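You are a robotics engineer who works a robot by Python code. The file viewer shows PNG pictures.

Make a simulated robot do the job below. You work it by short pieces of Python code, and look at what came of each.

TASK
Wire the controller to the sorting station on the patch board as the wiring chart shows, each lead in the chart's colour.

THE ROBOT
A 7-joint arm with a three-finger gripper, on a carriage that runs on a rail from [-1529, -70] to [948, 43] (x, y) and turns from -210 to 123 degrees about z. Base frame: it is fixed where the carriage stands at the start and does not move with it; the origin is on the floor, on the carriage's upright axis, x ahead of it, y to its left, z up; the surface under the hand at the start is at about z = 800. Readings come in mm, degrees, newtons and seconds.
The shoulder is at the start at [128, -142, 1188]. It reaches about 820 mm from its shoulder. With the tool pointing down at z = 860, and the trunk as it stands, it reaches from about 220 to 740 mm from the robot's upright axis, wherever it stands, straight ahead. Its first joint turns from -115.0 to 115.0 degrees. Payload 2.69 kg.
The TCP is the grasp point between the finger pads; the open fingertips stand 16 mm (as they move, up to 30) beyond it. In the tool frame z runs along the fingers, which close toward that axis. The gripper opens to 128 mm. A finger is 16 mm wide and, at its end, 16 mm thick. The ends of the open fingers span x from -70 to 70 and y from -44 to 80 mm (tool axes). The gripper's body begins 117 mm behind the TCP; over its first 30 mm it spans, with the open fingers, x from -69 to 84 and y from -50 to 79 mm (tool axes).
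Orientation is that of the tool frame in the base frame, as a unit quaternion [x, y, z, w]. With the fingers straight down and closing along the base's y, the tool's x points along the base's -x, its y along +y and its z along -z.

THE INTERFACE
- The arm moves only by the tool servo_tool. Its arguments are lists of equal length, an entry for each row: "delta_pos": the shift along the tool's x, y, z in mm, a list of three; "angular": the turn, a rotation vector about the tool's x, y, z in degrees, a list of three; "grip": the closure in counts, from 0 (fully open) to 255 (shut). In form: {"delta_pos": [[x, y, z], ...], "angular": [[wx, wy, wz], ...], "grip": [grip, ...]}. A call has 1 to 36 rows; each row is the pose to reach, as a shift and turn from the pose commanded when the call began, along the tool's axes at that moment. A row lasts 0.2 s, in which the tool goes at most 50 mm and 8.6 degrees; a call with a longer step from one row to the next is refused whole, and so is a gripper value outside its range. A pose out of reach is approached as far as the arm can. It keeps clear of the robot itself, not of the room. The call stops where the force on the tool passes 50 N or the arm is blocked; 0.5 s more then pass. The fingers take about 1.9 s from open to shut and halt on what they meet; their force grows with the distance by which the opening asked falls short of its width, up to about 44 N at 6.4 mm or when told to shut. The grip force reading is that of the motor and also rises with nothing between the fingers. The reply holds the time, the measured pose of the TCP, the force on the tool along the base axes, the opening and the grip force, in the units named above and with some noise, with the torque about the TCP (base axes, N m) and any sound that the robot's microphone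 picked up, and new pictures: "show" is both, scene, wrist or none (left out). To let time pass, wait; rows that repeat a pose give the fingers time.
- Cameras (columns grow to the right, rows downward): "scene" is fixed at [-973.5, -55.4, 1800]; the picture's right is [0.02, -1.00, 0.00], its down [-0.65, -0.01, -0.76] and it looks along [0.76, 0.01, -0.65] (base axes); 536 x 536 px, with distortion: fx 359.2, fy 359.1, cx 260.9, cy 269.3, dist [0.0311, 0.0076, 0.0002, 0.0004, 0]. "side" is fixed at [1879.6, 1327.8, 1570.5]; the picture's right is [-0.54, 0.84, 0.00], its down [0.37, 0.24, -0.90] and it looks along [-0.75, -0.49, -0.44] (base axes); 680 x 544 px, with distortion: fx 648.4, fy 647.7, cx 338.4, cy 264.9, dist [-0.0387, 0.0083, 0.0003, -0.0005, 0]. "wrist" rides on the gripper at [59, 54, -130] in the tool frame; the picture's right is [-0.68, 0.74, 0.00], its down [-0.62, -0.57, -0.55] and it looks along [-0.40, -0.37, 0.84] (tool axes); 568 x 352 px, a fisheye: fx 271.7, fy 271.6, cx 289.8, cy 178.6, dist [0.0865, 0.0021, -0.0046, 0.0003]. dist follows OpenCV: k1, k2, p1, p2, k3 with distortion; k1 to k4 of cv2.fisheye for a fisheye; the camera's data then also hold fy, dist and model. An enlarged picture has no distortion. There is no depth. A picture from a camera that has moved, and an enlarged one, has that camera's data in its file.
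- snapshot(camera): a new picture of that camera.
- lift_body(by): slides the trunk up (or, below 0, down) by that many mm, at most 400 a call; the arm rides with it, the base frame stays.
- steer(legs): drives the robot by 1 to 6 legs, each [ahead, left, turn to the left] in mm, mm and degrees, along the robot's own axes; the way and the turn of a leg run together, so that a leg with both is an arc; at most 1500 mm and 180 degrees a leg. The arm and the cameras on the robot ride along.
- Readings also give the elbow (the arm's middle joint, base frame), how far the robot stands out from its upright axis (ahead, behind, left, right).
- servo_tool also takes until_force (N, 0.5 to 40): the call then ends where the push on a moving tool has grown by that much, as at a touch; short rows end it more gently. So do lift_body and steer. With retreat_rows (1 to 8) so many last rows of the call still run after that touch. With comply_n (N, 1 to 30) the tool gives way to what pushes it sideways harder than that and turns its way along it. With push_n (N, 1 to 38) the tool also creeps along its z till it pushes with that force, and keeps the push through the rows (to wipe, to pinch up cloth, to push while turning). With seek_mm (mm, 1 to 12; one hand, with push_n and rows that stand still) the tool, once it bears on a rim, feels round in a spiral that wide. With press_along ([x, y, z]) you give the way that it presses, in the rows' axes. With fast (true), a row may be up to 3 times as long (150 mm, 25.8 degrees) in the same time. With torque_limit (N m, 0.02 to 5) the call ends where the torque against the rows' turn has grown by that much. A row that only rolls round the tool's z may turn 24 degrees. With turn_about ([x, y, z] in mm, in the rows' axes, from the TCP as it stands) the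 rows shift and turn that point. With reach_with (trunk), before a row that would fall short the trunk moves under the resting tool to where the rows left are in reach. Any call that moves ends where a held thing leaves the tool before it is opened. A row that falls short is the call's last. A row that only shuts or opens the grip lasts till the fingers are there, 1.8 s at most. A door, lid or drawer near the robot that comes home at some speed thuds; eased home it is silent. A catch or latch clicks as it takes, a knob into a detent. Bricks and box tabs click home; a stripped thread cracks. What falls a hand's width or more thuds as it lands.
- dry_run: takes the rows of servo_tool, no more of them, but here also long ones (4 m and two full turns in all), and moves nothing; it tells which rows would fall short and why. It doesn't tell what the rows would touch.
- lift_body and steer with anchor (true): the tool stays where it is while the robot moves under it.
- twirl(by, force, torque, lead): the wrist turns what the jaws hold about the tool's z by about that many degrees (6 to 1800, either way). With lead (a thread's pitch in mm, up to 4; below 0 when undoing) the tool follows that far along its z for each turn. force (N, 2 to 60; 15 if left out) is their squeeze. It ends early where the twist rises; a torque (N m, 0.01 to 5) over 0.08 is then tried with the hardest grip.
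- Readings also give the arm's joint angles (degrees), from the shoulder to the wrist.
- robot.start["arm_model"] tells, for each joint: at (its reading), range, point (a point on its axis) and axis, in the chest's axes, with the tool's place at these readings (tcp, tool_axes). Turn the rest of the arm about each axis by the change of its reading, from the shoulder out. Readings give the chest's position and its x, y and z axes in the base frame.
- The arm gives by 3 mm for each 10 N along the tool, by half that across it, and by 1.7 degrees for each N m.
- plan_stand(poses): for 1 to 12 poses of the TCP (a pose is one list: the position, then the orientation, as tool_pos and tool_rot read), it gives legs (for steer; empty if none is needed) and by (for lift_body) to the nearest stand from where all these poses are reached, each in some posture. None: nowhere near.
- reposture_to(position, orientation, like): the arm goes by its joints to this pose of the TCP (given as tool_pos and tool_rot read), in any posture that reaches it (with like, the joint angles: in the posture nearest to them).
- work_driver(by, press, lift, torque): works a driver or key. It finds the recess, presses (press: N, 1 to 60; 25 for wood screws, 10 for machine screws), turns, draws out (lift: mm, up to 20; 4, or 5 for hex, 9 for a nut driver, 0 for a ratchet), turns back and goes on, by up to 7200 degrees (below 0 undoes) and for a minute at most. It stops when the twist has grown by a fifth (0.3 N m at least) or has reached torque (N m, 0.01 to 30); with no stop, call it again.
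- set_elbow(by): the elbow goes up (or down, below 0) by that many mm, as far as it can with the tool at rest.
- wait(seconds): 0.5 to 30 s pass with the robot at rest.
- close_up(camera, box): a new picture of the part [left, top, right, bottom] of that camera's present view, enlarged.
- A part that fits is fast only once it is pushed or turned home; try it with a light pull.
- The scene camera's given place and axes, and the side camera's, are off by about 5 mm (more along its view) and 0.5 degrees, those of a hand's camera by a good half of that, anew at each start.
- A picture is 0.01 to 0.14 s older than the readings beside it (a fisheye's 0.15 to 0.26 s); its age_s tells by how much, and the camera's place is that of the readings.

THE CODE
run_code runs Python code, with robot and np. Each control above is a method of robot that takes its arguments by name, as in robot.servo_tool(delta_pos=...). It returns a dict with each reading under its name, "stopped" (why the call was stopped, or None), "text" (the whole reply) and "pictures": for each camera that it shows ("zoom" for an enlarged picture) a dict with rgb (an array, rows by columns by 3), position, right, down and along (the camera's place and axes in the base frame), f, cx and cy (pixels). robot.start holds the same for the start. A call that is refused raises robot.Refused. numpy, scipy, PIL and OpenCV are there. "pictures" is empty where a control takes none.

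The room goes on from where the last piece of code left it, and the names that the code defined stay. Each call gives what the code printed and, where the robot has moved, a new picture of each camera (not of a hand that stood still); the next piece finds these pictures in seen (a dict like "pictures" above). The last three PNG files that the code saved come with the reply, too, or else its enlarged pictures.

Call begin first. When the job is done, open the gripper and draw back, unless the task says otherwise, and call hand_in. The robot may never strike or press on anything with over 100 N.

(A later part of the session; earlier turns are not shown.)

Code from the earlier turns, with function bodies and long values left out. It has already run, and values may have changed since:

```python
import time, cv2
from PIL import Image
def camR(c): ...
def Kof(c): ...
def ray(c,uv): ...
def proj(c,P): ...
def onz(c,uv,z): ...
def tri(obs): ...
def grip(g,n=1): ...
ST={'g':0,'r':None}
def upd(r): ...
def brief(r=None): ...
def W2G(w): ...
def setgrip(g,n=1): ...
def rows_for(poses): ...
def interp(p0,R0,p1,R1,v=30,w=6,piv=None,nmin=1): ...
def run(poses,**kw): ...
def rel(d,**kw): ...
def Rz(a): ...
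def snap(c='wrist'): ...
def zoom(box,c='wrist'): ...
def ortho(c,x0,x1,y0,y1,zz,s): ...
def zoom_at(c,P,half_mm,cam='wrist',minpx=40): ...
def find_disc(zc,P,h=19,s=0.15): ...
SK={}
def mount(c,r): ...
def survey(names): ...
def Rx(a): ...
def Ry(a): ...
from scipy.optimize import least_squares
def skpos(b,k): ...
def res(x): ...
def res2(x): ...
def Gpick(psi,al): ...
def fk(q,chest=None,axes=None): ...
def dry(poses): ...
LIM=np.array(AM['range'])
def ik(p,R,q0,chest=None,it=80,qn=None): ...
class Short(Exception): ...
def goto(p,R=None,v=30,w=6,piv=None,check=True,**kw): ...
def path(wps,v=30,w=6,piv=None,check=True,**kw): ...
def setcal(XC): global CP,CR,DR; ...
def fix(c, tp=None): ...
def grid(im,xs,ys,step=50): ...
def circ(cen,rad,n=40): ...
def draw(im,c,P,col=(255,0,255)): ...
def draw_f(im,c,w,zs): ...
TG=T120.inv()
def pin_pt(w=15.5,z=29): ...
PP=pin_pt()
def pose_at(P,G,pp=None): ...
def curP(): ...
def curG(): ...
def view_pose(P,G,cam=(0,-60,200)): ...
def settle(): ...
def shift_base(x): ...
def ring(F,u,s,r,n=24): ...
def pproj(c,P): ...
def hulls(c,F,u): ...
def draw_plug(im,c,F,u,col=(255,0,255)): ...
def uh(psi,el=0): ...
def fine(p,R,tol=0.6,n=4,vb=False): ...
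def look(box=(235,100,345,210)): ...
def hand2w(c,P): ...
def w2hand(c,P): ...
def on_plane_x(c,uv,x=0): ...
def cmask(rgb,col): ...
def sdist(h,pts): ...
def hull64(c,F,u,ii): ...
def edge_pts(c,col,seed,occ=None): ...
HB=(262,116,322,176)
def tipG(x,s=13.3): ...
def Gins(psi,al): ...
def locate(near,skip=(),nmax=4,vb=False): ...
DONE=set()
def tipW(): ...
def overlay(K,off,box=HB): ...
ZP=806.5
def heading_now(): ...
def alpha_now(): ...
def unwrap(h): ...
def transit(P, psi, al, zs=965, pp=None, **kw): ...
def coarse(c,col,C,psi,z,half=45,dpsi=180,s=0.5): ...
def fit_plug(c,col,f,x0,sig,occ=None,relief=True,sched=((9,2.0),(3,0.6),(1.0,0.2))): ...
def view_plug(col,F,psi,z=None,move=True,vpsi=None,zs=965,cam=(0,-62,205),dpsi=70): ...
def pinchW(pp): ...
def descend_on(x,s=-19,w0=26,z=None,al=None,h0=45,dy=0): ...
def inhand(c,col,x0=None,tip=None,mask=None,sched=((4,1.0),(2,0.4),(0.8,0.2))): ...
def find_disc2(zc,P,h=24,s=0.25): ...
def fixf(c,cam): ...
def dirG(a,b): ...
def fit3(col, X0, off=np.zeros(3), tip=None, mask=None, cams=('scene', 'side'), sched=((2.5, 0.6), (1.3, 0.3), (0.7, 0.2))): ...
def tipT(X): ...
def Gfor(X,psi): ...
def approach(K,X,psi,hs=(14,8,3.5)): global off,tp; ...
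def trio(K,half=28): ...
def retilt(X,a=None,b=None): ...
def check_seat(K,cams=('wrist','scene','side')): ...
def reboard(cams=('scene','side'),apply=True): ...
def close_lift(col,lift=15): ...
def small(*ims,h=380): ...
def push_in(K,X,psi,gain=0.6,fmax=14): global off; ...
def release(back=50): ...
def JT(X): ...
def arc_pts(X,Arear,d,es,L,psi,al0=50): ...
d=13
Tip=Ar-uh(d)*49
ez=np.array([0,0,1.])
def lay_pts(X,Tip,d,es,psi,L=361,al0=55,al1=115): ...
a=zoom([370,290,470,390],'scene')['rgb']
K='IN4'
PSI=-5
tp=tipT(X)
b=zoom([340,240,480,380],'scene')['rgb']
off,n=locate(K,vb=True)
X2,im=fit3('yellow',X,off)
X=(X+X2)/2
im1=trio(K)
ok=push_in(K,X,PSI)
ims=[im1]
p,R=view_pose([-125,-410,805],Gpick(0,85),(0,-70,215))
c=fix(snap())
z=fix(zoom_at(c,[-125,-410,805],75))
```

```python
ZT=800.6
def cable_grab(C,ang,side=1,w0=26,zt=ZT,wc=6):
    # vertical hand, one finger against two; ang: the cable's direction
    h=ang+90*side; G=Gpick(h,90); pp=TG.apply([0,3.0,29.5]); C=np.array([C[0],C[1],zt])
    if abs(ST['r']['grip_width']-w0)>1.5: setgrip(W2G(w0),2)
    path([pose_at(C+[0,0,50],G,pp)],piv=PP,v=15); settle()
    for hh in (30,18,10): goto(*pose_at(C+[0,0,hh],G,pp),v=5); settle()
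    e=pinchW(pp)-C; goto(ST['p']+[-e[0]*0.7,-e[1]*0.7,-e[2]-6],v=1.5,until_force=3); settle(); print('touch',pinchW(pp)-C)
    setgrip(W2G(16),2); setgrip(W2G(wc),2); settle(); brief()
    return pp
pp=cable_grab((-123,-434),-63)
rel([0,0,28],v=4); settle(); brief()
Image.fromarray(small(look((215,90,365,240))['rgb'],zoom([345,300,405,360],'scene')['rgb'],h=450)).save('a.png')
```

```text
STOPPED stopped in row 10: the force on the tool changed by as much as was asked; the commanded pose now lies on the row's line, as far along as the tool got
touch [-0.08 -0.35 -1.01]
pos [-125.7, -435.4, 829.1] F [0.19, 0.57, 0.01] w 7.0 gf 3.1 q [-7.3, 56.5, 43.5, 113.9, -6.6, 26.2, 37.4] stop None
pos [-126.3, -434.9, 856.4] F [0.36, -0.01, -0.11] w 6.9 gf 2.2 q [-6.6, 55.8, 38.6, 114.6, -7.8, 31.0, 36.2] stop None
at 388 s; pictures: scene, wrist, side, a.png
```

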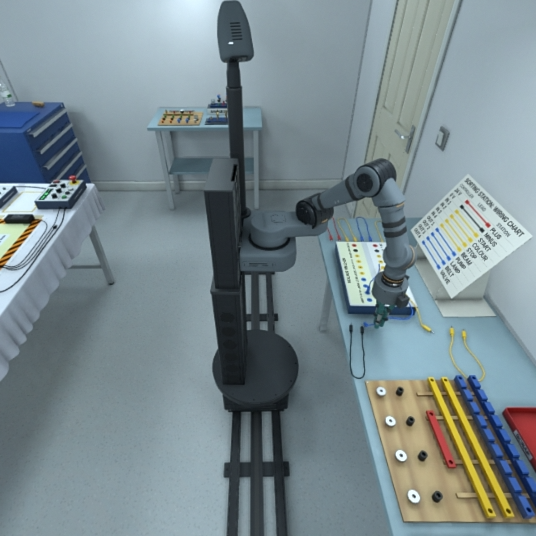

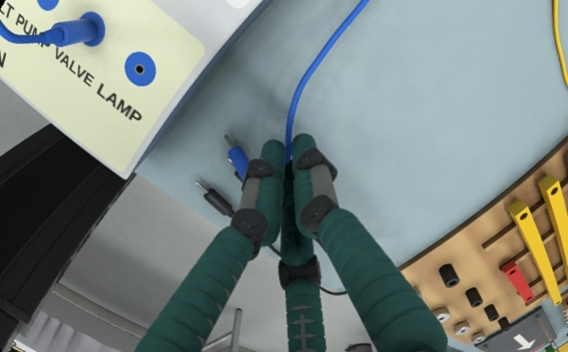

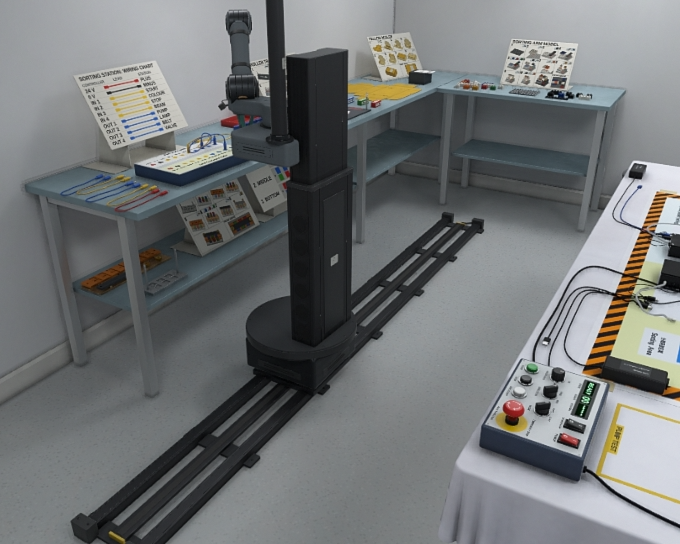

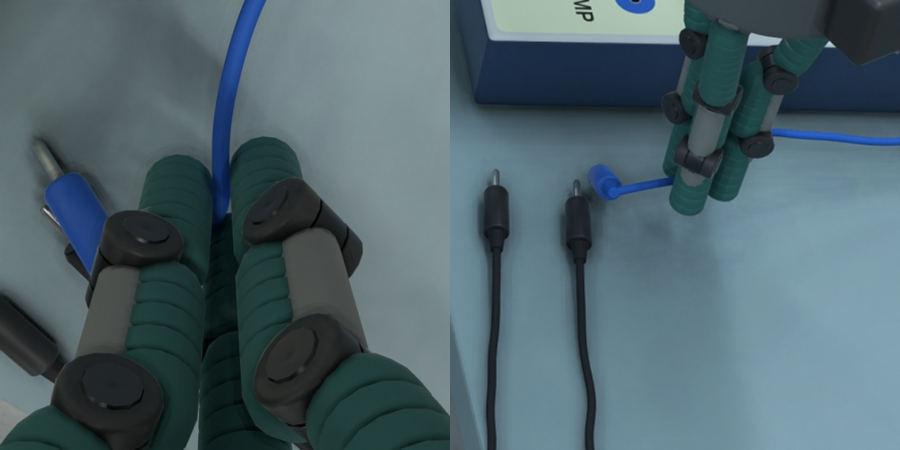

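```python
C=pinchW(pp)
wp=[pose_at(C+[0,-20,0],Gpick(27,90),pp),pose_at(C+[-55,-15,0],Gpick(35,90),pp),pose_at(C+[-60,-35,-3],Gpick(40,90),pp),pose_at(C+[-58,-75,-8],Gpick(40,90),pp),pose_at(C+[-58,-82,-22],Gpick(40,90),pp)]
path(wp,v=6,piv=PP); settle(); setgrip(W2G(26),2); rel([0,0,50],v=10); settle()
z=fixf(zoom([345,300,425,380],'scene'),'scene')
Image.fromarray(np.hstack([z['rgb'],grid(*ortho(z,-280,-60,-560,-345.6,806.5,0.4),step=20)[:536]])).save('a.png')
```

```text
at 398 s; pictures: scene, wrist, side, a.png
```

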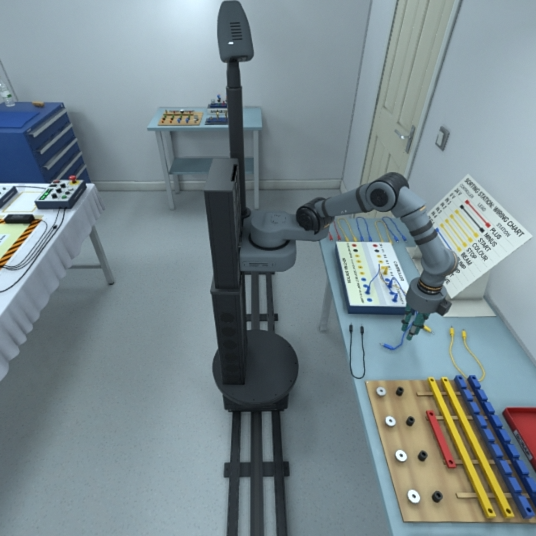

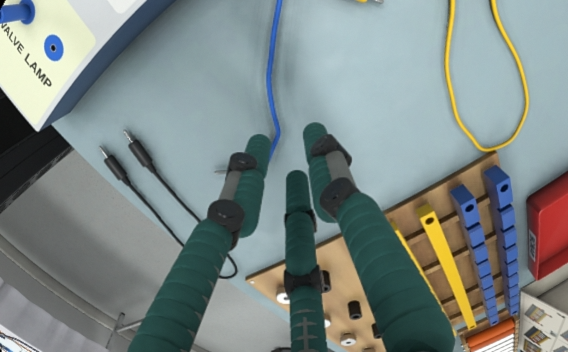

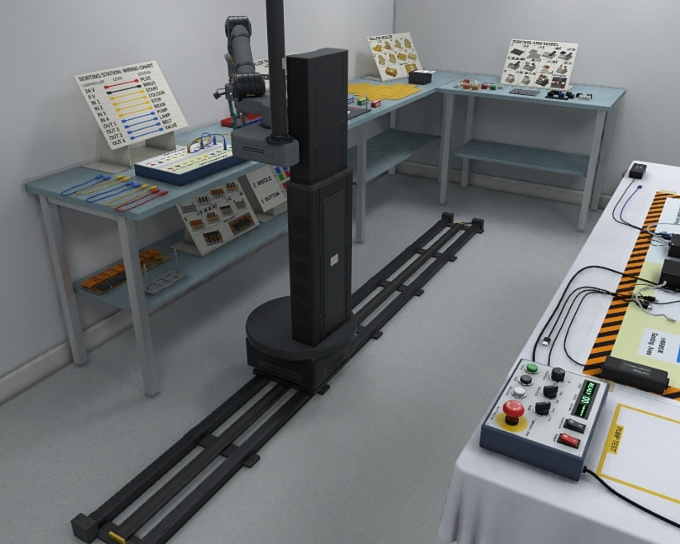

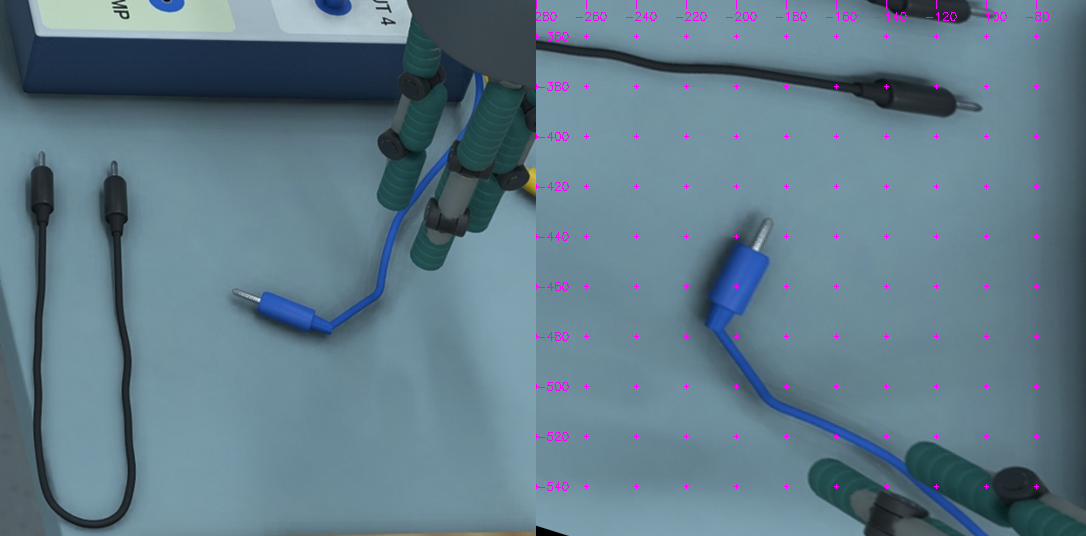

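```python
shift_base(-250)
x,e,imv=view_plug('blue',(-192,-445),61,zs=900,dpsi=30)
e=descend_on(x)
im0=look()['rgb']
X,im=close_lift('blue'); Image.fromarray(small(imv,im0,im)).save('a.png'); brief()
def test(wps,piv=None):
    p0,R0=ST['p'],ST['R'];ps=[]
    for p,R in wps: ps+=interp(p0,R0,np.array(p,float),R,40,8,piv); p0,R0=np.array(p,float),R
    k=int(np.ceil(len(ps)/36)); t=dry(ps[::-1][::k][::-1]); q=np.array(ST['r']['joint angles'])
    for p,R in ps: q,e=ik(p,R,q,it=6)
    return t[:200],q.round().tolist()
K='LAMP'; tp=tipT(X); P=curP()
for PSI in (60,75,90):
    print(PSI,test([pose_at([P[0],P[1],880],Gpick(61,55)),pose_at([-100,-430,925],Gpick(PSI,100)),pose_at(SK[K]+[0,0,24],Gfor(X,PSI),tp),pose_at(SK[K]+[0,0,-14],Gfor(X,PSI),tp)],PP))
```

```text
base [-250.5, -9.3, -89.5] None
plug [-191.63 -445.15   62.49] score 600 err 0.13 211
STOPPED stopped in row 11: the force on the tool changed by as much as was asked; the commanded pose now lies on the row's line, as far along as the tool got
touch at [-0.49  3.48  0.3 ] [0.03, 0.18, 0.35] False
w 15.2 7.2 gf 0.3
numpy/_core/_methods.py:222: RuntimeWarning: Degrees of freedom <= 0 for slice
  ret = _var(a, axis=axis, dtype=dtype, out=out, ddof=ddof,
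numpy/_core/_methods.py:180: RuntimeWarning: invalid value encountered in divide
  arrmean = um.true_divide(arrmean, div, out=arrmean,
numpy/_core/_methods.py:214: RuntimeWarning: invalid value encountered in scalar divide
  ret = ret.dtype.type(ret / rcount)
inhand [ 0.6 44.  32. ] nan
pos [-211.5, -476.4, 844.3] F [0.45, 0.07, -0.21] w 7.2 gf 0.3 q [2.2, 6.8, 78.7, 61.3, -24.1, 119.0, 2.1] stop None
60 ('every row is in reach', [-103.0, 71.0, 35.0, 130.0, -100.0, 33.0, 172.0])
75 ('every row is in reach', [-112.0, 92.0, 36.0, 129.0, -121.0, 26.0, 172.0])
90 ('every row is in reach', [-112.0, 135.0, 33.0, 131.0, -128.0, 24.0, 172.0])
at 425 s; pictures: scene, wrist, side, a.png
```

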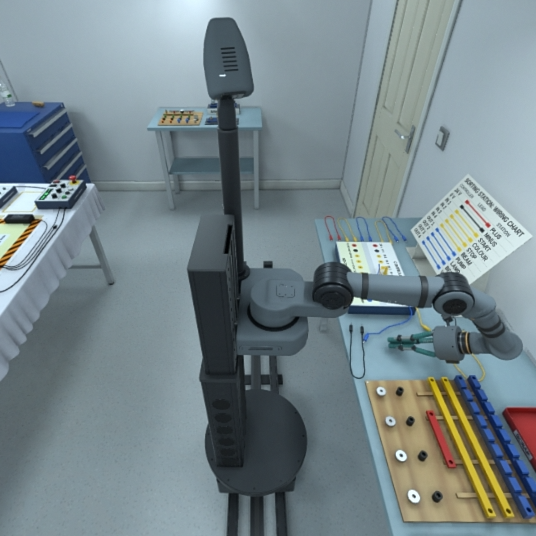

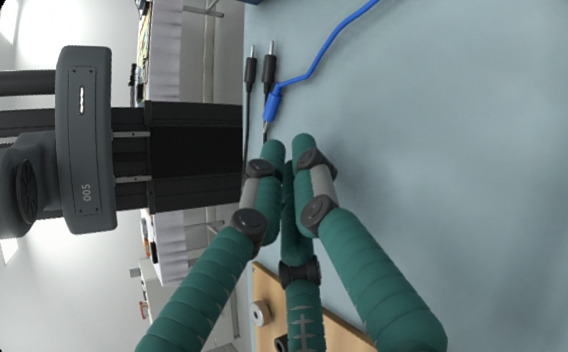

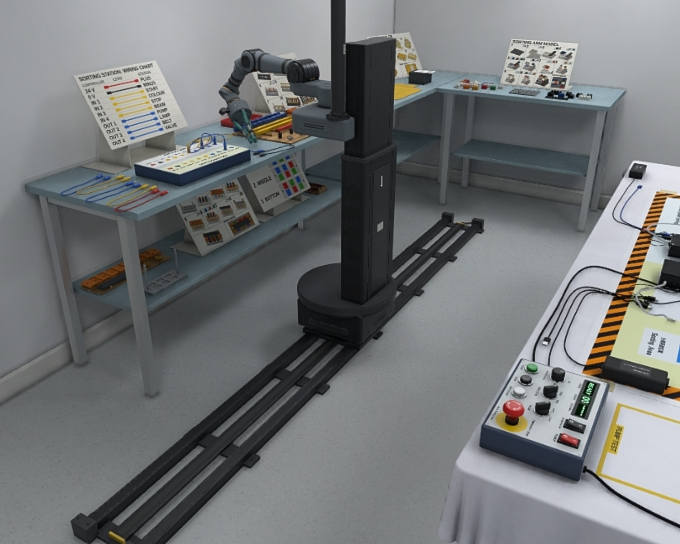

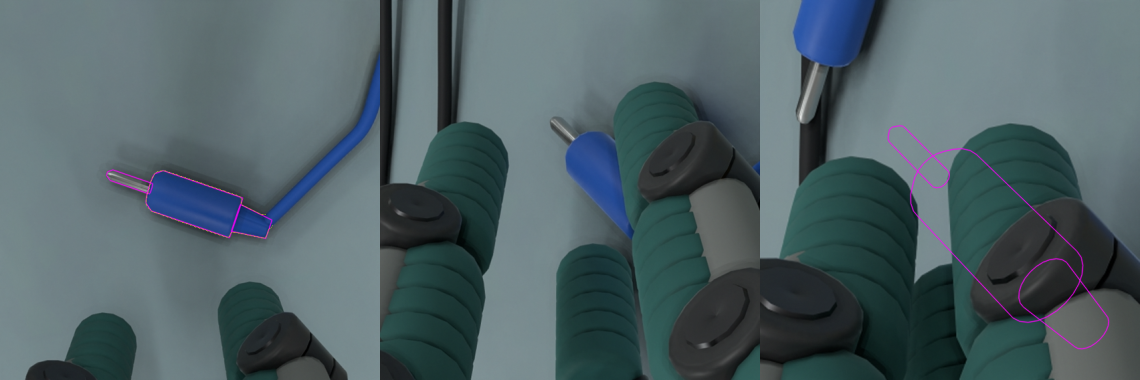

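```python
rel([0,0,40],v=10); setgrip(W2G(26),2)
def topview(C,half=80,psi=0,zs=900,z=806.5,dist=215,move=True,s=0.27):
    if move:
        p,R=view_pose([C[0],C[1],z],Gpick(psi,85),(0,-70,dist)); transit(p+R.apply(PP),psi,85,zs=zs); settle()
    c=fix(snap()); zz=fix(zoom_at(c,[C[0],C[1],z],half*0.95))
    return grid(*ortho(zz,C[0]-half,C[0]+half,C[1]-half,C[1]+half,z,s*half/80),step=20)
Image.fromarray(topview((-160,-410),psi=10)).save('a.png'); brief()
```

```text
pos [-180.0, -390.9, 891.1] F [0.29, 0.27, 0.29] w 26.2 gf 0.1 q [-48.6, 67.8, 20.4, 142.8, 6.9, 22.8, 73.5] stop None
at 432 s; pictures: scene, wrist, side, a.png
```

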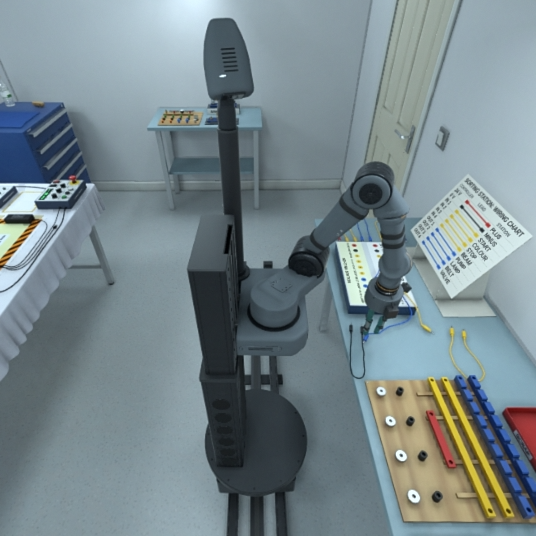

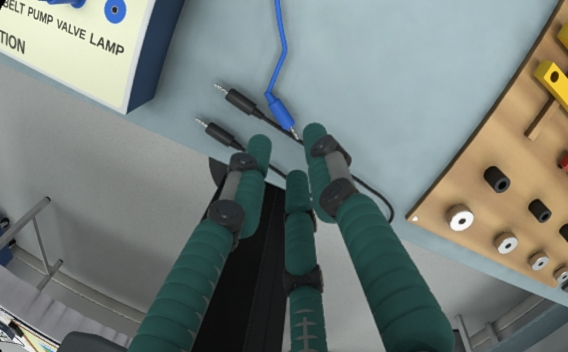

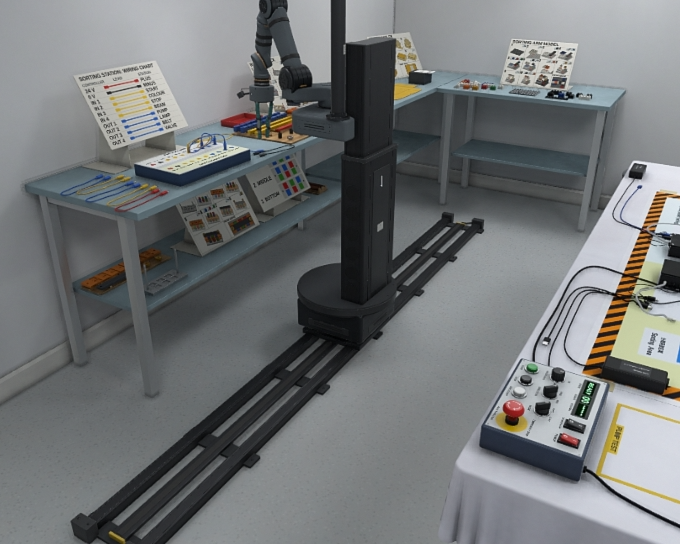

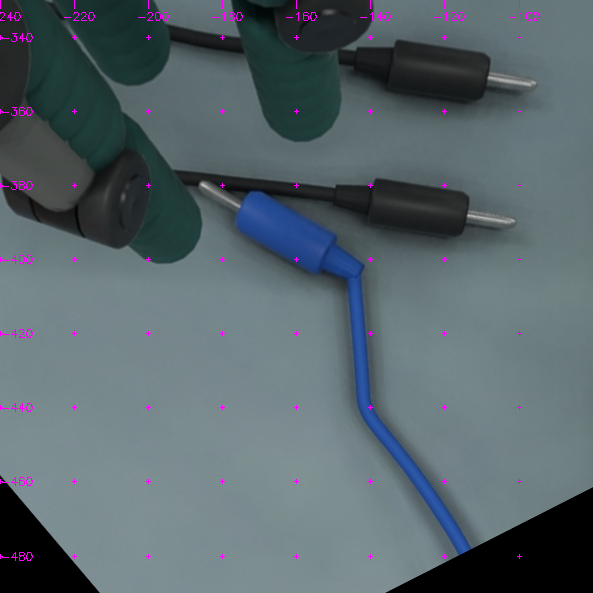

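```python
def relay(C,ang,J,rear,psi,side=1,dyaw=0,zt=ZT,zt2=None,lift=62,zs=900,via=()):
    # take the cable at C, lift till the plug hangs, lay it with its rear at 'rear', pointing along psi
    zt2=zt if zt2 is None else zt2
    h=ang+90*side; transit([C[0],C[1],zt+70],h,90,zs=zs)
    pp=cable_grab(C,ang,side,zt=zt); C0=pinchW(pp); dJ=np.array([J[0]-C[0],J[1]-C[1],0.]); G0=Gpick(h,90); G1=Gpick(h+dyaw,90); dJ1=Rz(dyaw).apply(dJ)
    tip=np.array([rear[0],rear[1],0])+uh(psi)*49; z0=C0[2]-zt+zt2
    wp=[pose_at(C0+[0,0,30],G0,pp),pose_at(C0+[0,0,lift],G0,pp)]+[pose_at(v,G0,pp) for v in via]+[pose_at(tip-dJ1+[0,0,z0+lift],G1,pp)]
    path(wp,v=7,piv=PP); upd(robot.wait(seconds=1.5))
    wp=[pose_at(tip-uh(psi)*(49*np.cos(a)+dd)-dJ1+[0,0,z0+max(3,47*np.sin(a))],G1,pp) for a,dd in zip(np.radians([90,70,50,30,12,0]),[0,3,5,6,6,6])]
    path(wp,v=5,piv=PP); settle(); setgrip(W2G(26),2); rel([0,0,55],v=10); settle()
shift_base(-100)
relay((-141.3,-438),-75,(-144,-403),(-195,-470),50,dyaw=20)
x,e,imv=view_plug('blue',(-172,-442),50,zs=880,dpsi=70); Image.fromarray(imv).save('a.png')
```

```text
base [-101.0, -3.7, -89.7] None
STOPPED stopped in row 9: the force on the tool changed by as much as was asked; the commanded pose now lies on the row's line, as far along as the tool got
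touch [ 1.72  0.63 -0.92]
pos [-142.4, -437.7, 829.2] F [0.31, 0.06, -0.41] w 6.8 gf 2.3 q [-41.0, 71.2, 39.0, 128.5, -4.6, 14.2, 72.8] stop None
plug [-177.53 -444.62   49.73] score 593 err 0.11 209
at 463 s; pictures: scene, wrist, side, a.png
```

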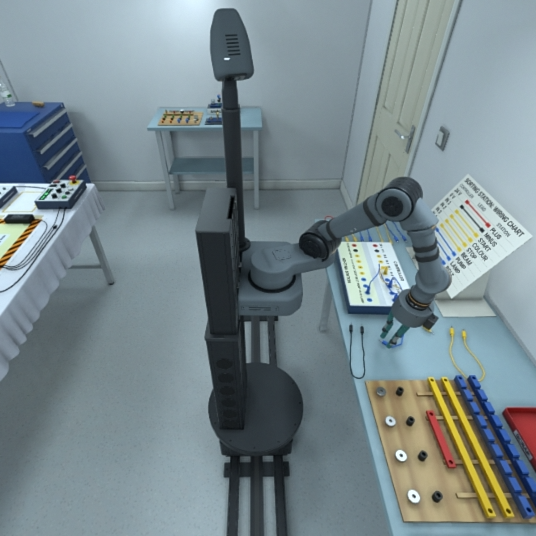

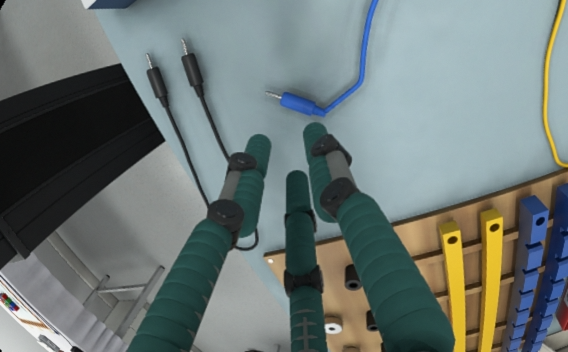

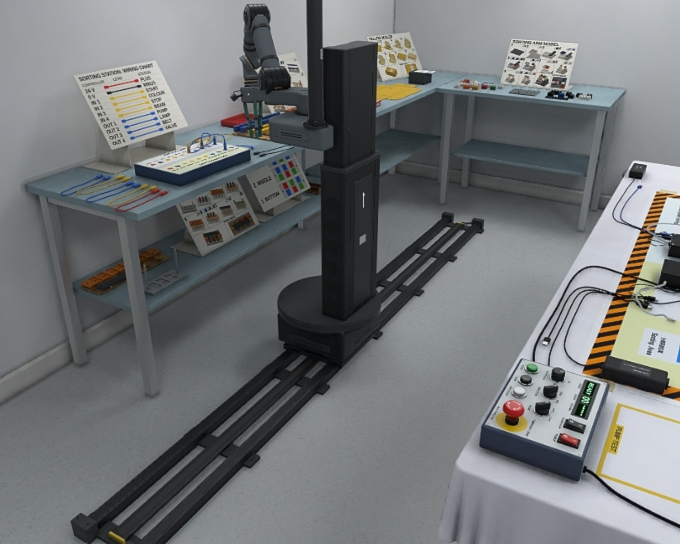

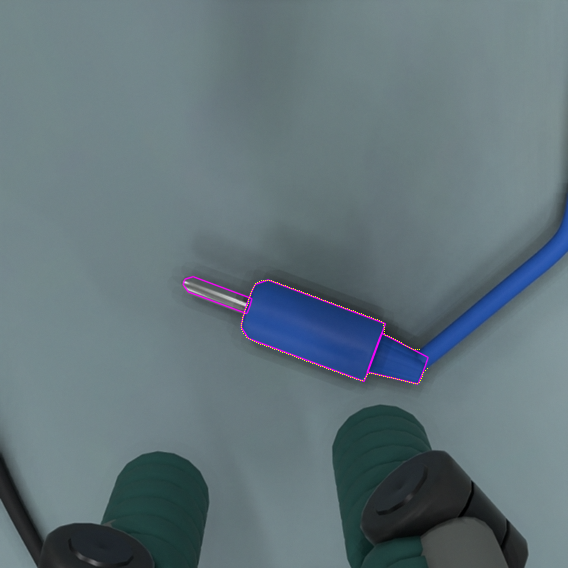

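```python
AL=35
def descend_on(x,s=-20,w0=26,z=None,al=None,h0=45,dy=0):
    z=ZP if z is None else z; al=AL if al is None else al
    u=uh(x[2]); n=np.cross([0,0,1],u); P=np.array([x[0],x[1],z])+u*s+n*dy; G=Gpick(x[2],al); pp=pin_pt(w0)
    if abs(ST['r']['grip_width']-w0)>1.5: setgrip(W2G(w0),2)
    path([pose_at(P+[0,0,h0],G,pp)],piv=PP,v=20); settle()
    goto(*pose_at(P+[0,0,32],G,pp),v=5); settle()
    for h,g in ((24,1),(17,0.6),(11,0.4)):
        e=pinchW(pp)-P; goto(ST['p']+[-e[0]*g,-e[1]*g,h-e[2]],v=4); settle()
    for i in range(3):
        e=pinchW(pp)-P; g=0.3 if i==0 else 0.8
        quiet(lambda:goto(ST['p']+[-e[0]*g,-e[1]*g,-e[2]-6],v=1.5,until_force=3)); settle()
        e=pinchW(pp)-P; print('touch along,side,z',np.array([e@u,e@n,e[2]]))
        if abs(e@u)<2 and abs(e@n)<2.5: break
        if i<2: rel([0,0,6],v=3); settle()
    return e
import io,contextlib
def quiet(f):
    with contextlib.redirect_stdout(io.StringIO()): return f()
def close_lift(col,lift=15,wt=9.5):
    setgrip(W2G(19.5),2); quiet(lambda:rel([0,0,-7],v=1,until_force=3)); settle(); rel([0,0,-1.5],v=1); settle(); f=ST['r']['mean force'][2]
    setgrip(W2G(12.5),2); settle(); w1=ST['r']['grip_width']; setgrip(W2G(wt),2); settle(); w2=ST['r']['grip_width']
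    print('preload',f,'w',w1,w2,'gf',ST['r']['grip_force'],'F',ST['r']['mean force'])
    if w2<13.5: raise Exception('no hold')
    rel([0,0,lift],v=4); settle()
    x,e,im=inhand(look(HB),col,x0=[2,44.5,AL]); a=np.radians(x[2])
    dy,dz=x[0]+7.75,x[1]-28; print('inhand',x,round(e,2),'pinch s',round(dy*np.sin(a)+dz*np.cos(a),1),'offset',round(dy*np.cos(a)-dz*np.sin(a),2),'w',ST['r']['grip_width'])
    return np.array([0,x[0],x[1],x[2],0.]),im
shift_base(-200)
e=descend_on(x); im0=look()['rgb']
X,im=close_lift('blue'); Image.fromarray(small(im0,im)).save('a.png'); brief()
```

```text
base [-203.3, -11.2, -89.7] None
touch along,side,z [-0.28  0.37  0.44]
preload 6.0 w 16.2 15.7 gf 26.7 F [0.29, -0.22, 3.2]
inhand [ 3.14 45.91 34.05] 0.08 pinch s 20.9 offset -1.0 w 15.7
pos [-202.2, -474.1, 842.6] F [-0.13, -0.37, -0.17] w 15.7 gf 26.8 q [2.1, 17.7, 74.1, 70.7, -17.2, 107.5, 7.4] stop None
at 485 s; pictures: scene, wrist, side, a.png
```

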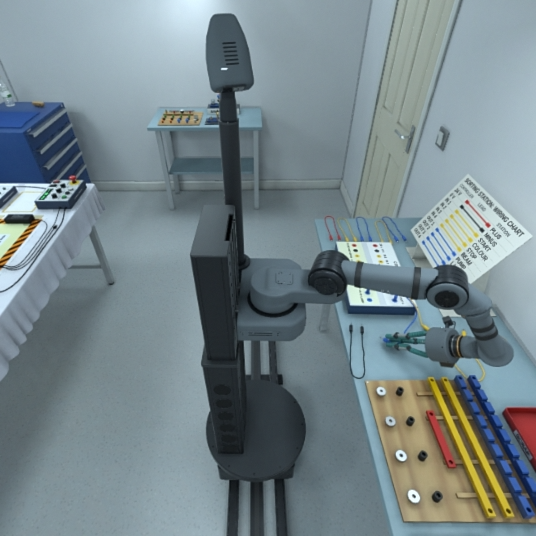

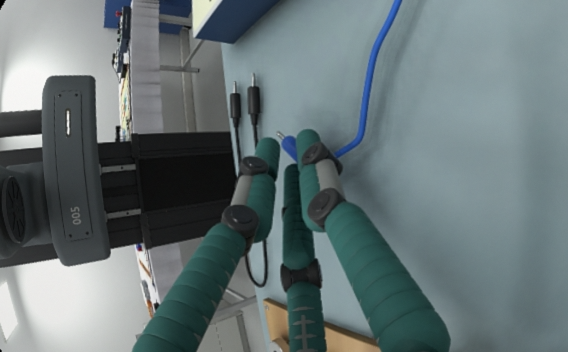

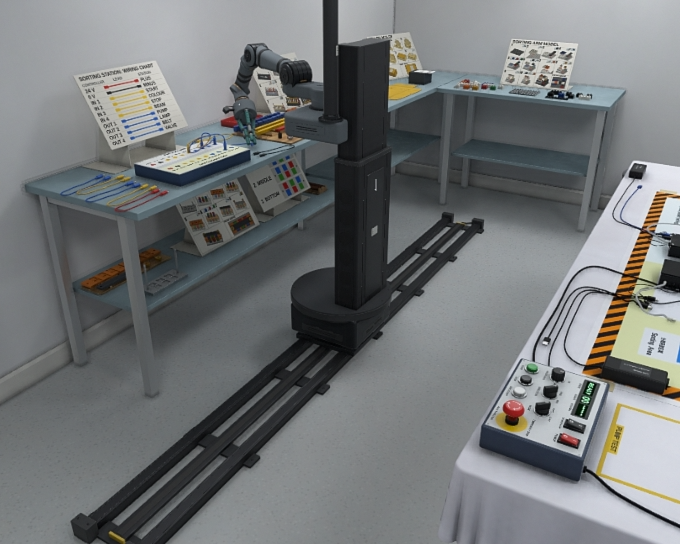

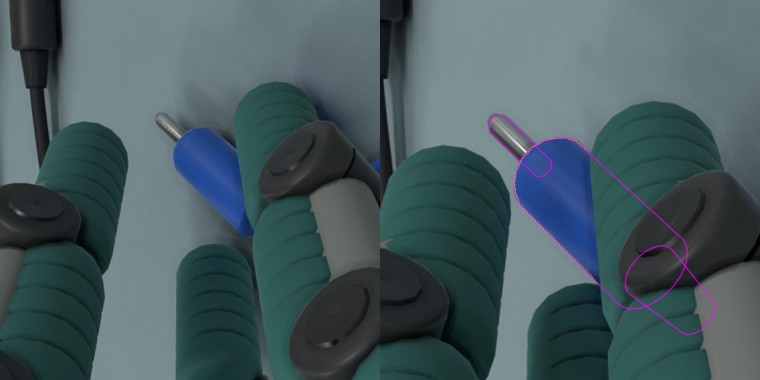

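```python
def chest_for(bx,cz): return np.array([bx,0.0456*bx,cz])
def posture(p,R,bx,cz,q0=None,flip=False):
    best=None
    d=p-chest_for(bx,cz); az=-np.degrees(np.arctan2(d[0],-d[1]))
    for q7 in ((-120,0,120) if q0 is None else (q0[6],)):
        q=np.array([az,0,30,100,0,-60 if flip else 60,q7],float) if q0 is None else np.array(q0,float)
        q,e=ik(p,R,q,chest_for(bx,cz),it=50,qn=np.array([0,0,40,90,0,-70 if flip else 70,0.]))
        m=np.min(np.minimum(q-LIM[:,0],LIM[:,1]-q)); sc=min(m,abs(q[5])-5,q[3]-15)-e*10
        if (q[5]<0)==flip and (best is None or sc>best[0]): best=(sc,q,e)
    return best
t=time.time()
for PSI in (60,90,120):
    p,R=pose_at(SK['LAMP'],Gfor(X,PSI),tipT(X))
    for cz in (1040,1125):
        print(PSI,cz,[(dx,None if b is None else (round(b[0]),b[1].round().astype(int).tolist())) for dx in (-400,-250,350,500) for b in [posture(p,R,-24+dx,cz)]])
print(time.time()-t)
```

```text
60 1040 [(-400, (37, [-37, -44, 36, 93, -57, 81, 135])), (-250, (21, [-20, -60, 18, 126, -57, 66, 150])), (350, (27, [-17, 95, 22, 118, 52, 32, -77])), (500, (34, [16, 62, 32, 101, 39, 39, -67]))]
60 1125 [(-400, (28, [-22, -61, 51, 85, -56, 75, 144])), (-250, (16, [12, -95, 42, 105, -56, 64, 156])), (350, (13, [-49, 122, 46, 97, 59, 28, -78])), (500, (33, [-6, 87, 51, 84, 43, 38, -73]))]
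90 1040 [(-400, (42, [-13, -75, 30, 105, -61, 63, 130])), (-250, (9, [-4, -82, 10, 138, -68, 51, 148])), (350, (24, [21, 59, 20, 123, 39, 51, -104])), (500, (54, [43, 34, 36, 92, 27, 61, -91]))]
90 1125 [(-400, (37, [9, -97, 50, 88, -62, 60, 135])), (-250, (12, [42, -123, 40, 110, -71, 47, 149])), (350, (42, [-8, 92, 43, 105, 42, 50, -111])), (500, (51, [30, 52, 50, 86, 33, 56, -100]))]
120 1040 [(-400, (31, [21, -104, 30, 104, -61, 41, 113])), (-250, (-1725, [-45, 16, -18, 147, 15, 1, 14])), (350, (37, [47, 24, 27, 110, 22, 68, -116])), (500, (45, [63, 9, 52, 60, 6, 93, -109]))]
120 1125 [(-400, (10, [46, -125, 51, 86, -64, 37, 114])), (-250, (-66, [-98, 97, 27, 147, 138, 34, -154])), (350, (41, [30, 47, 42, 106, 27, 61, -126])), (500, (49, [59, 14, 60, 64, 13, 81, -113]))]
3.9326632022857666
at 485 s; pictures: none, as the robot has not moved
```

```python
K='LAMP'; PSI=80; tp=tipT(X); P=curP()
path([pose_at([P[0]+10,P[1]-10,880],Gpick(50,60))],piv=PP,v=12,w=5); shift_base(80); brief()
path([pose_at([-95,-440,915],Gpick(70,95))],piv=PP,v=12,w=5); shift_base(380); brief()
path([pose_at(SK[K]+[-35,5,28],Gfor(X,PSI),tp),pose_at(SK[K]+[0,0,24],Gfor(X,PSI),tp)],v=12,w=4,piv=PP); settle(); brief()
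off,n=locate(K,vb=True); X2,im=fit3('blue',X,off,cams=('scene',)); Image.fromarray(im).save('a.png')
```

```text
base [86.0, 3.1, -90.2] None
pos [-188.0, -471.5, 909.3] F [0.1, 0.4, 0.3] w 15.7 gf 26.3 q [21.6, 17.5, 60.0, 60.6, -34.2, 108.3, -3.3] stop None
base [375.3, 15.3, -89.9] None
pos [-99.5, -427.8, 943.0] F [-1.1, -0.2, -0.5] w 15.7 gf 26.2 q [28.7, 30.8, 45.4, 73.7, -14.4, 67.0, -29.7] stop None
pos [-18.4, -403.5, 927.3] F [0.16, -0.1, 0.39] w 15.7 gf 26.4 q [12.1, 68.7, 34.6, 116.1, 54.4, 41.6, -108.4] stop None
loc ['LAMP', 'PUMP'] [ 1.46  0.18 -0.24] res 0.05
fit3 [-0.4   3.34 44.73 36.81 -0.8 ] [145, 24] [0.17, 0.12]
at 505 s; pictures: scene, wrist, side, a.png
```

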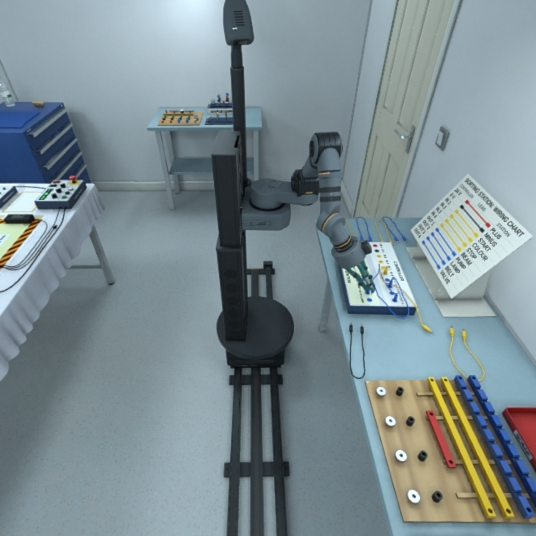

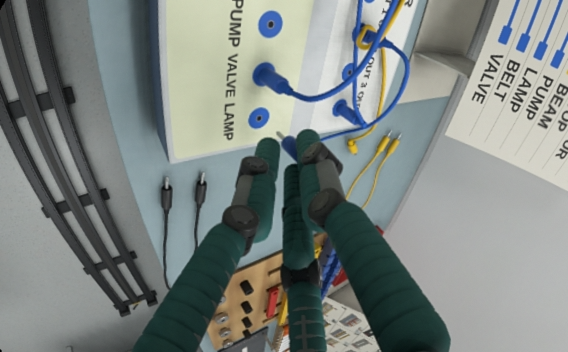

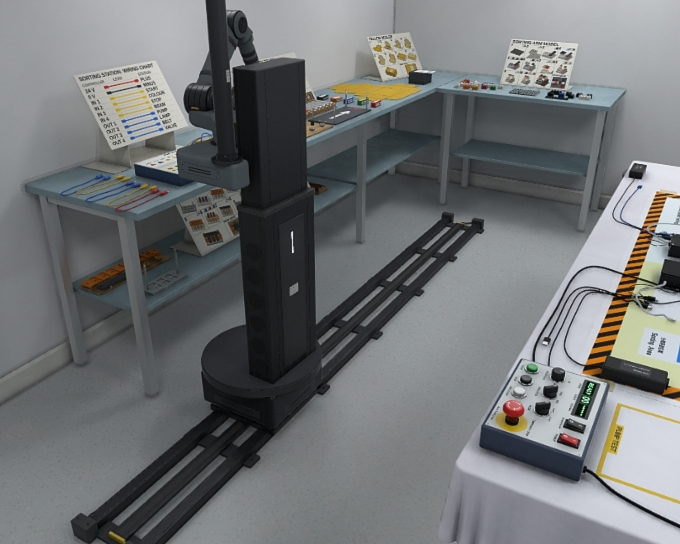

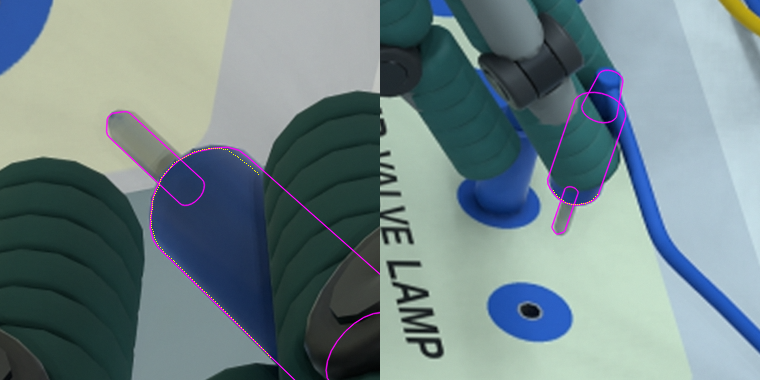

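```python
def find_arc(zc,P,h=17,s=0.15):
    im,xs,ys=ortho(zc,P[0]-h,P[0]+h,P[1]-h,P[1]+h,P[2],s); im=cv2.GaussianBlur(im,(0,0),1.0).astype(np.float32); g=im.min(2); bg=np.percentile(g,88)
    th=np.radians(np.arange(0,360,3)); rs=np.arange(4.5,15,0.05)
    mx=((P[0]+np.outer(np.cos(th),rs)-xs[0])/s).astype(np.float32); my=((ys[0]-P[1]-np.outer(np.sin(th),rs))/s).astype(np.float32)
    G=cv2.remap(g,mx,my,cv2.INTER_LINEAR); pts=[]
    for i in range(len(th)):
        d=G[i,16:]-G[i,:-16]; j=d.argmax()
        if d[j]<0.28*bg or G[i,j+16]<0.6*bg: continue
        seg=G[i,j:j+17]; mid=(seg[0]+seg[-1])/2; k=np.argmax(seg>mid); r=rs[j+k]-0.05*(seg[k]-mid)/max(1e-3,seg[k]-seg[k-1])
        pts.append([r*np.cos(th[i]),r*np.sin(th[i])])
    pts=np.array(pts)
    if len(pts)<35: return None
    gx=np.arange(-4.5,4.51,0.25); CX,CY=np.meshgrid(gx,gx); D=np.hypot(pts[:,0]-CX[...,None],pts[:,1]-CY[...,None])
    sc=np.exp(-((D-9.5)/0.3)**2).sum(-1); j,i=np.unravel_index(sc.argmax(),sc.shape); c=np.array([gx[i],gx[j],9.5])
    for thr in (0.5,0.25):
        q=pts[np.abs(np.hypot(*(pts-c[:2]).T)-c[2])<thr]
        if len(q)<35: return None
        c=least_squares(lambda y:np.r_[np.hypot(*(q-y[:2]).T)-y[2],(y[2]-9.5)*3],c).x
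    v=(q-c[:2]); v/=np.linalg.norm(v,axis=1)[:,None]
    if np.linalg.norm(v.mean(0))>0.8: return None
    return np.array([P[0]+c[0],P[1]+c[1],P[2]]),c[2],len(q)
def locate(near,skip=(),nmax=4,vb=False):
    c=fix(snap()); ob=[]; g=cmask(c['rgb'],'green'); cand=[]
    for k in SK:
        if k in skip or (SK[k]-c['position'])@c['along']<40: continue
        u=np.round(proj(c,circ(SK[k],10,12))).astype(int)
        if u.min()<2 or u[:,0].max()>565 or u[:,1].max()>349 or g[u[:,1],u[:,0]].mean()>0.45: continue
        cand.append(k)
    cand.sort(key=lambda k:np.linalg.norm(SK[k]-SK[near])+40*(k in DONE))
    for k in cand[:9]:
        zc=zoom_at(c,SK[k],20)
        if zc is None: continue
        zc=fix(zc); f=find_arc(zc,SK[k])
        if f is None: continue
        d=f[0]-zc['position']; ob.append((k,d/np.linalg.norm(d),min(1,f[2]/100),f[1]))
        if len(ob)>=nmax: break
    def rr(t):
        o=[]
        for k,d,w,_ in ob:
            v=SK[k]+t-c['position']; o+=list((v-d*(v@d))*w)
        return np.r_[o,t[:2]*0.02,(t[2]+0.4)*0.08]
    s=least_squares(rr,np.zeros(3),loss='soft_l1',f_scale=0.2)
    if vb: print('loc',[(o[0],round(o[2],1),round(o[3],2)) for o in ob],s.x,'res',np.abs(s.fun[:-3]).max().round(2) if ob else None)
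    return s.x,len(ob)
def trio(K,half=28,cams=('scene','side')):
    ims=[]; t=tipW()-off
    im=overlay(K,off); ims.append(im[50:430,30:410])
    for cam in cams:
        c=fixf(snap(cam),cam); z=fixf(zoom_at(c,SK[K]+[0,0,12],half*1.6,cam,minpx=20),cam); im=z['rgb'].copy()
        draw(im,z,np.array([t,[t[0],t[1],SK[K][2]]]),(255,0,0)); H,W=im.shape[:2]; ims.append(im[H//2-190:H//2+190,W//2-190:W//2+190])
    return np.hstack(ims)
off,n=locate(K,vb=True); X=(2*X+X2)/3
approach(K,X,PSI,hs=(14,8,3)); im1=trio(K,cams=('scene',))
ok=push_in(K,X,PSI,fmax=15); print(ok); Image.fromarray(np.hstack([im1,trio(K,cams=('scene',))])).save('a.png')
```

```text
loc [('LAMP', 1, np.float64(9.56)), ('PUMP', 1, np.float64(9.55)), ('VALVE', 0.9, np.float64(9.52)), ('OUT3', 0.5, np.float64(9.49))] [ 1.45  0.14 -0.25] res 0.06
h 14 [ 0.39  0.58 15.32] 4 [-0.14, -0.11, -0.16]
h 8 [-0.85  0.54  6.72] 4 [0.19, -0.17, -0.35]
h 3 [0.11 0.54 2.9 ] 4 [-0.11, 0.26, -0.61]
entry [ 0.39  0.54 -4.15] [-2.21, -0.36, 2.13]
STOPPED stopped in row 17: the force on the tool changed by as much as was asked; the commanded pose now lies on the row's line, as far along as the tool got
push [  0.16  -1.52 -14.77] [-1.64, 1.04, 4.0] [-0.03, 0.1, -0.01] 15.7
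seated depth [  0.1    0.01 -14.1 ] 4
True
at 516 s; pictures: scene, wrist, side, a.png
```

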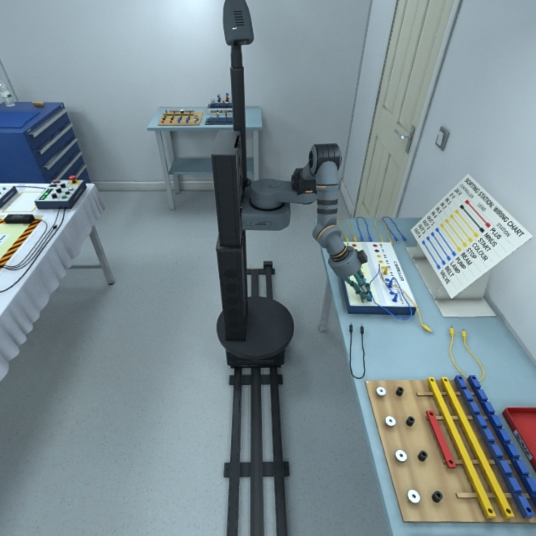

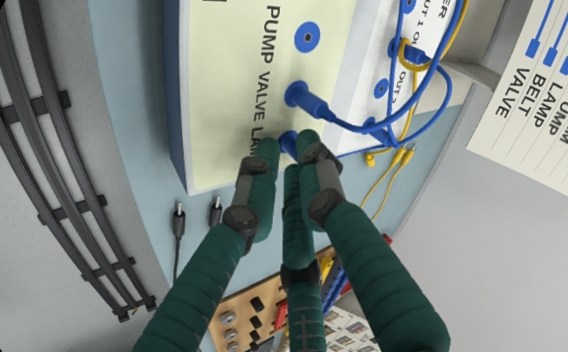

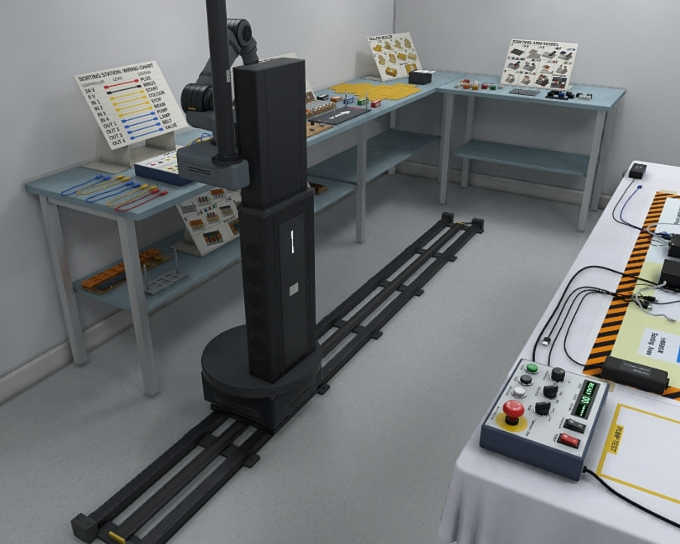

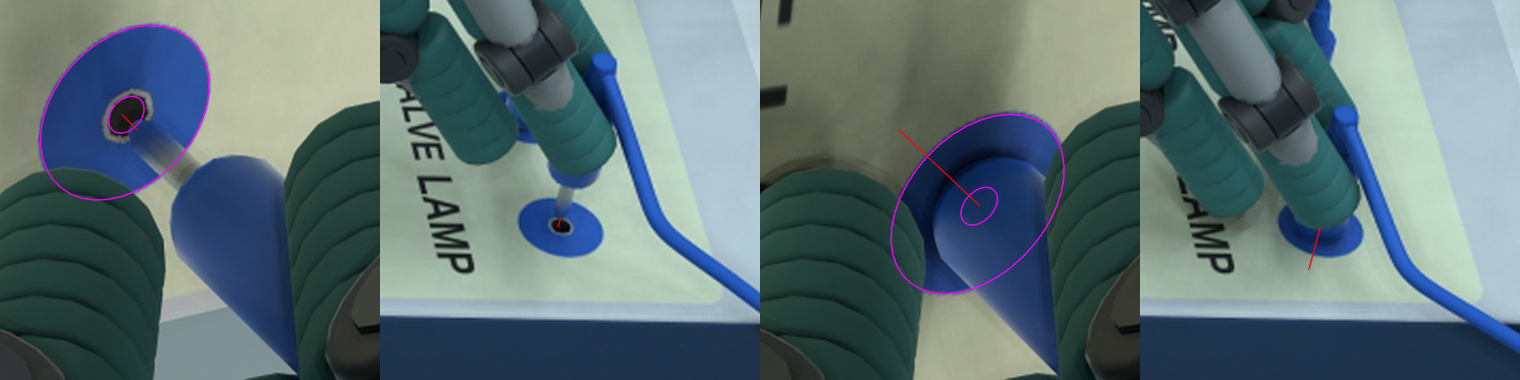

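```python
release(); DONE.add(K); im1=check_seat(K,cams=('wrist','scene'))
transit([-60,-470,985],90,85,zs=985); shift_base(100)
im=topview((-120,-600),half=90,psi=90,zs=985); brief()
Image.fromarray(im).save('a.png'); Image.fromarray(im1).save('b.png')
```

```text
base [98.1, 4.8, -90.0] None
pos [-147.2, -612.1, 889.0] F [0.04, -0.23, -0.05] w 26.5 gf 0.2 q [8.7, 18.7, 57.4, 62.2, -24.3, 76.6, -17.9] stop None
at 533 s; pictures: scene, wrist, side, a.png, b.png
```

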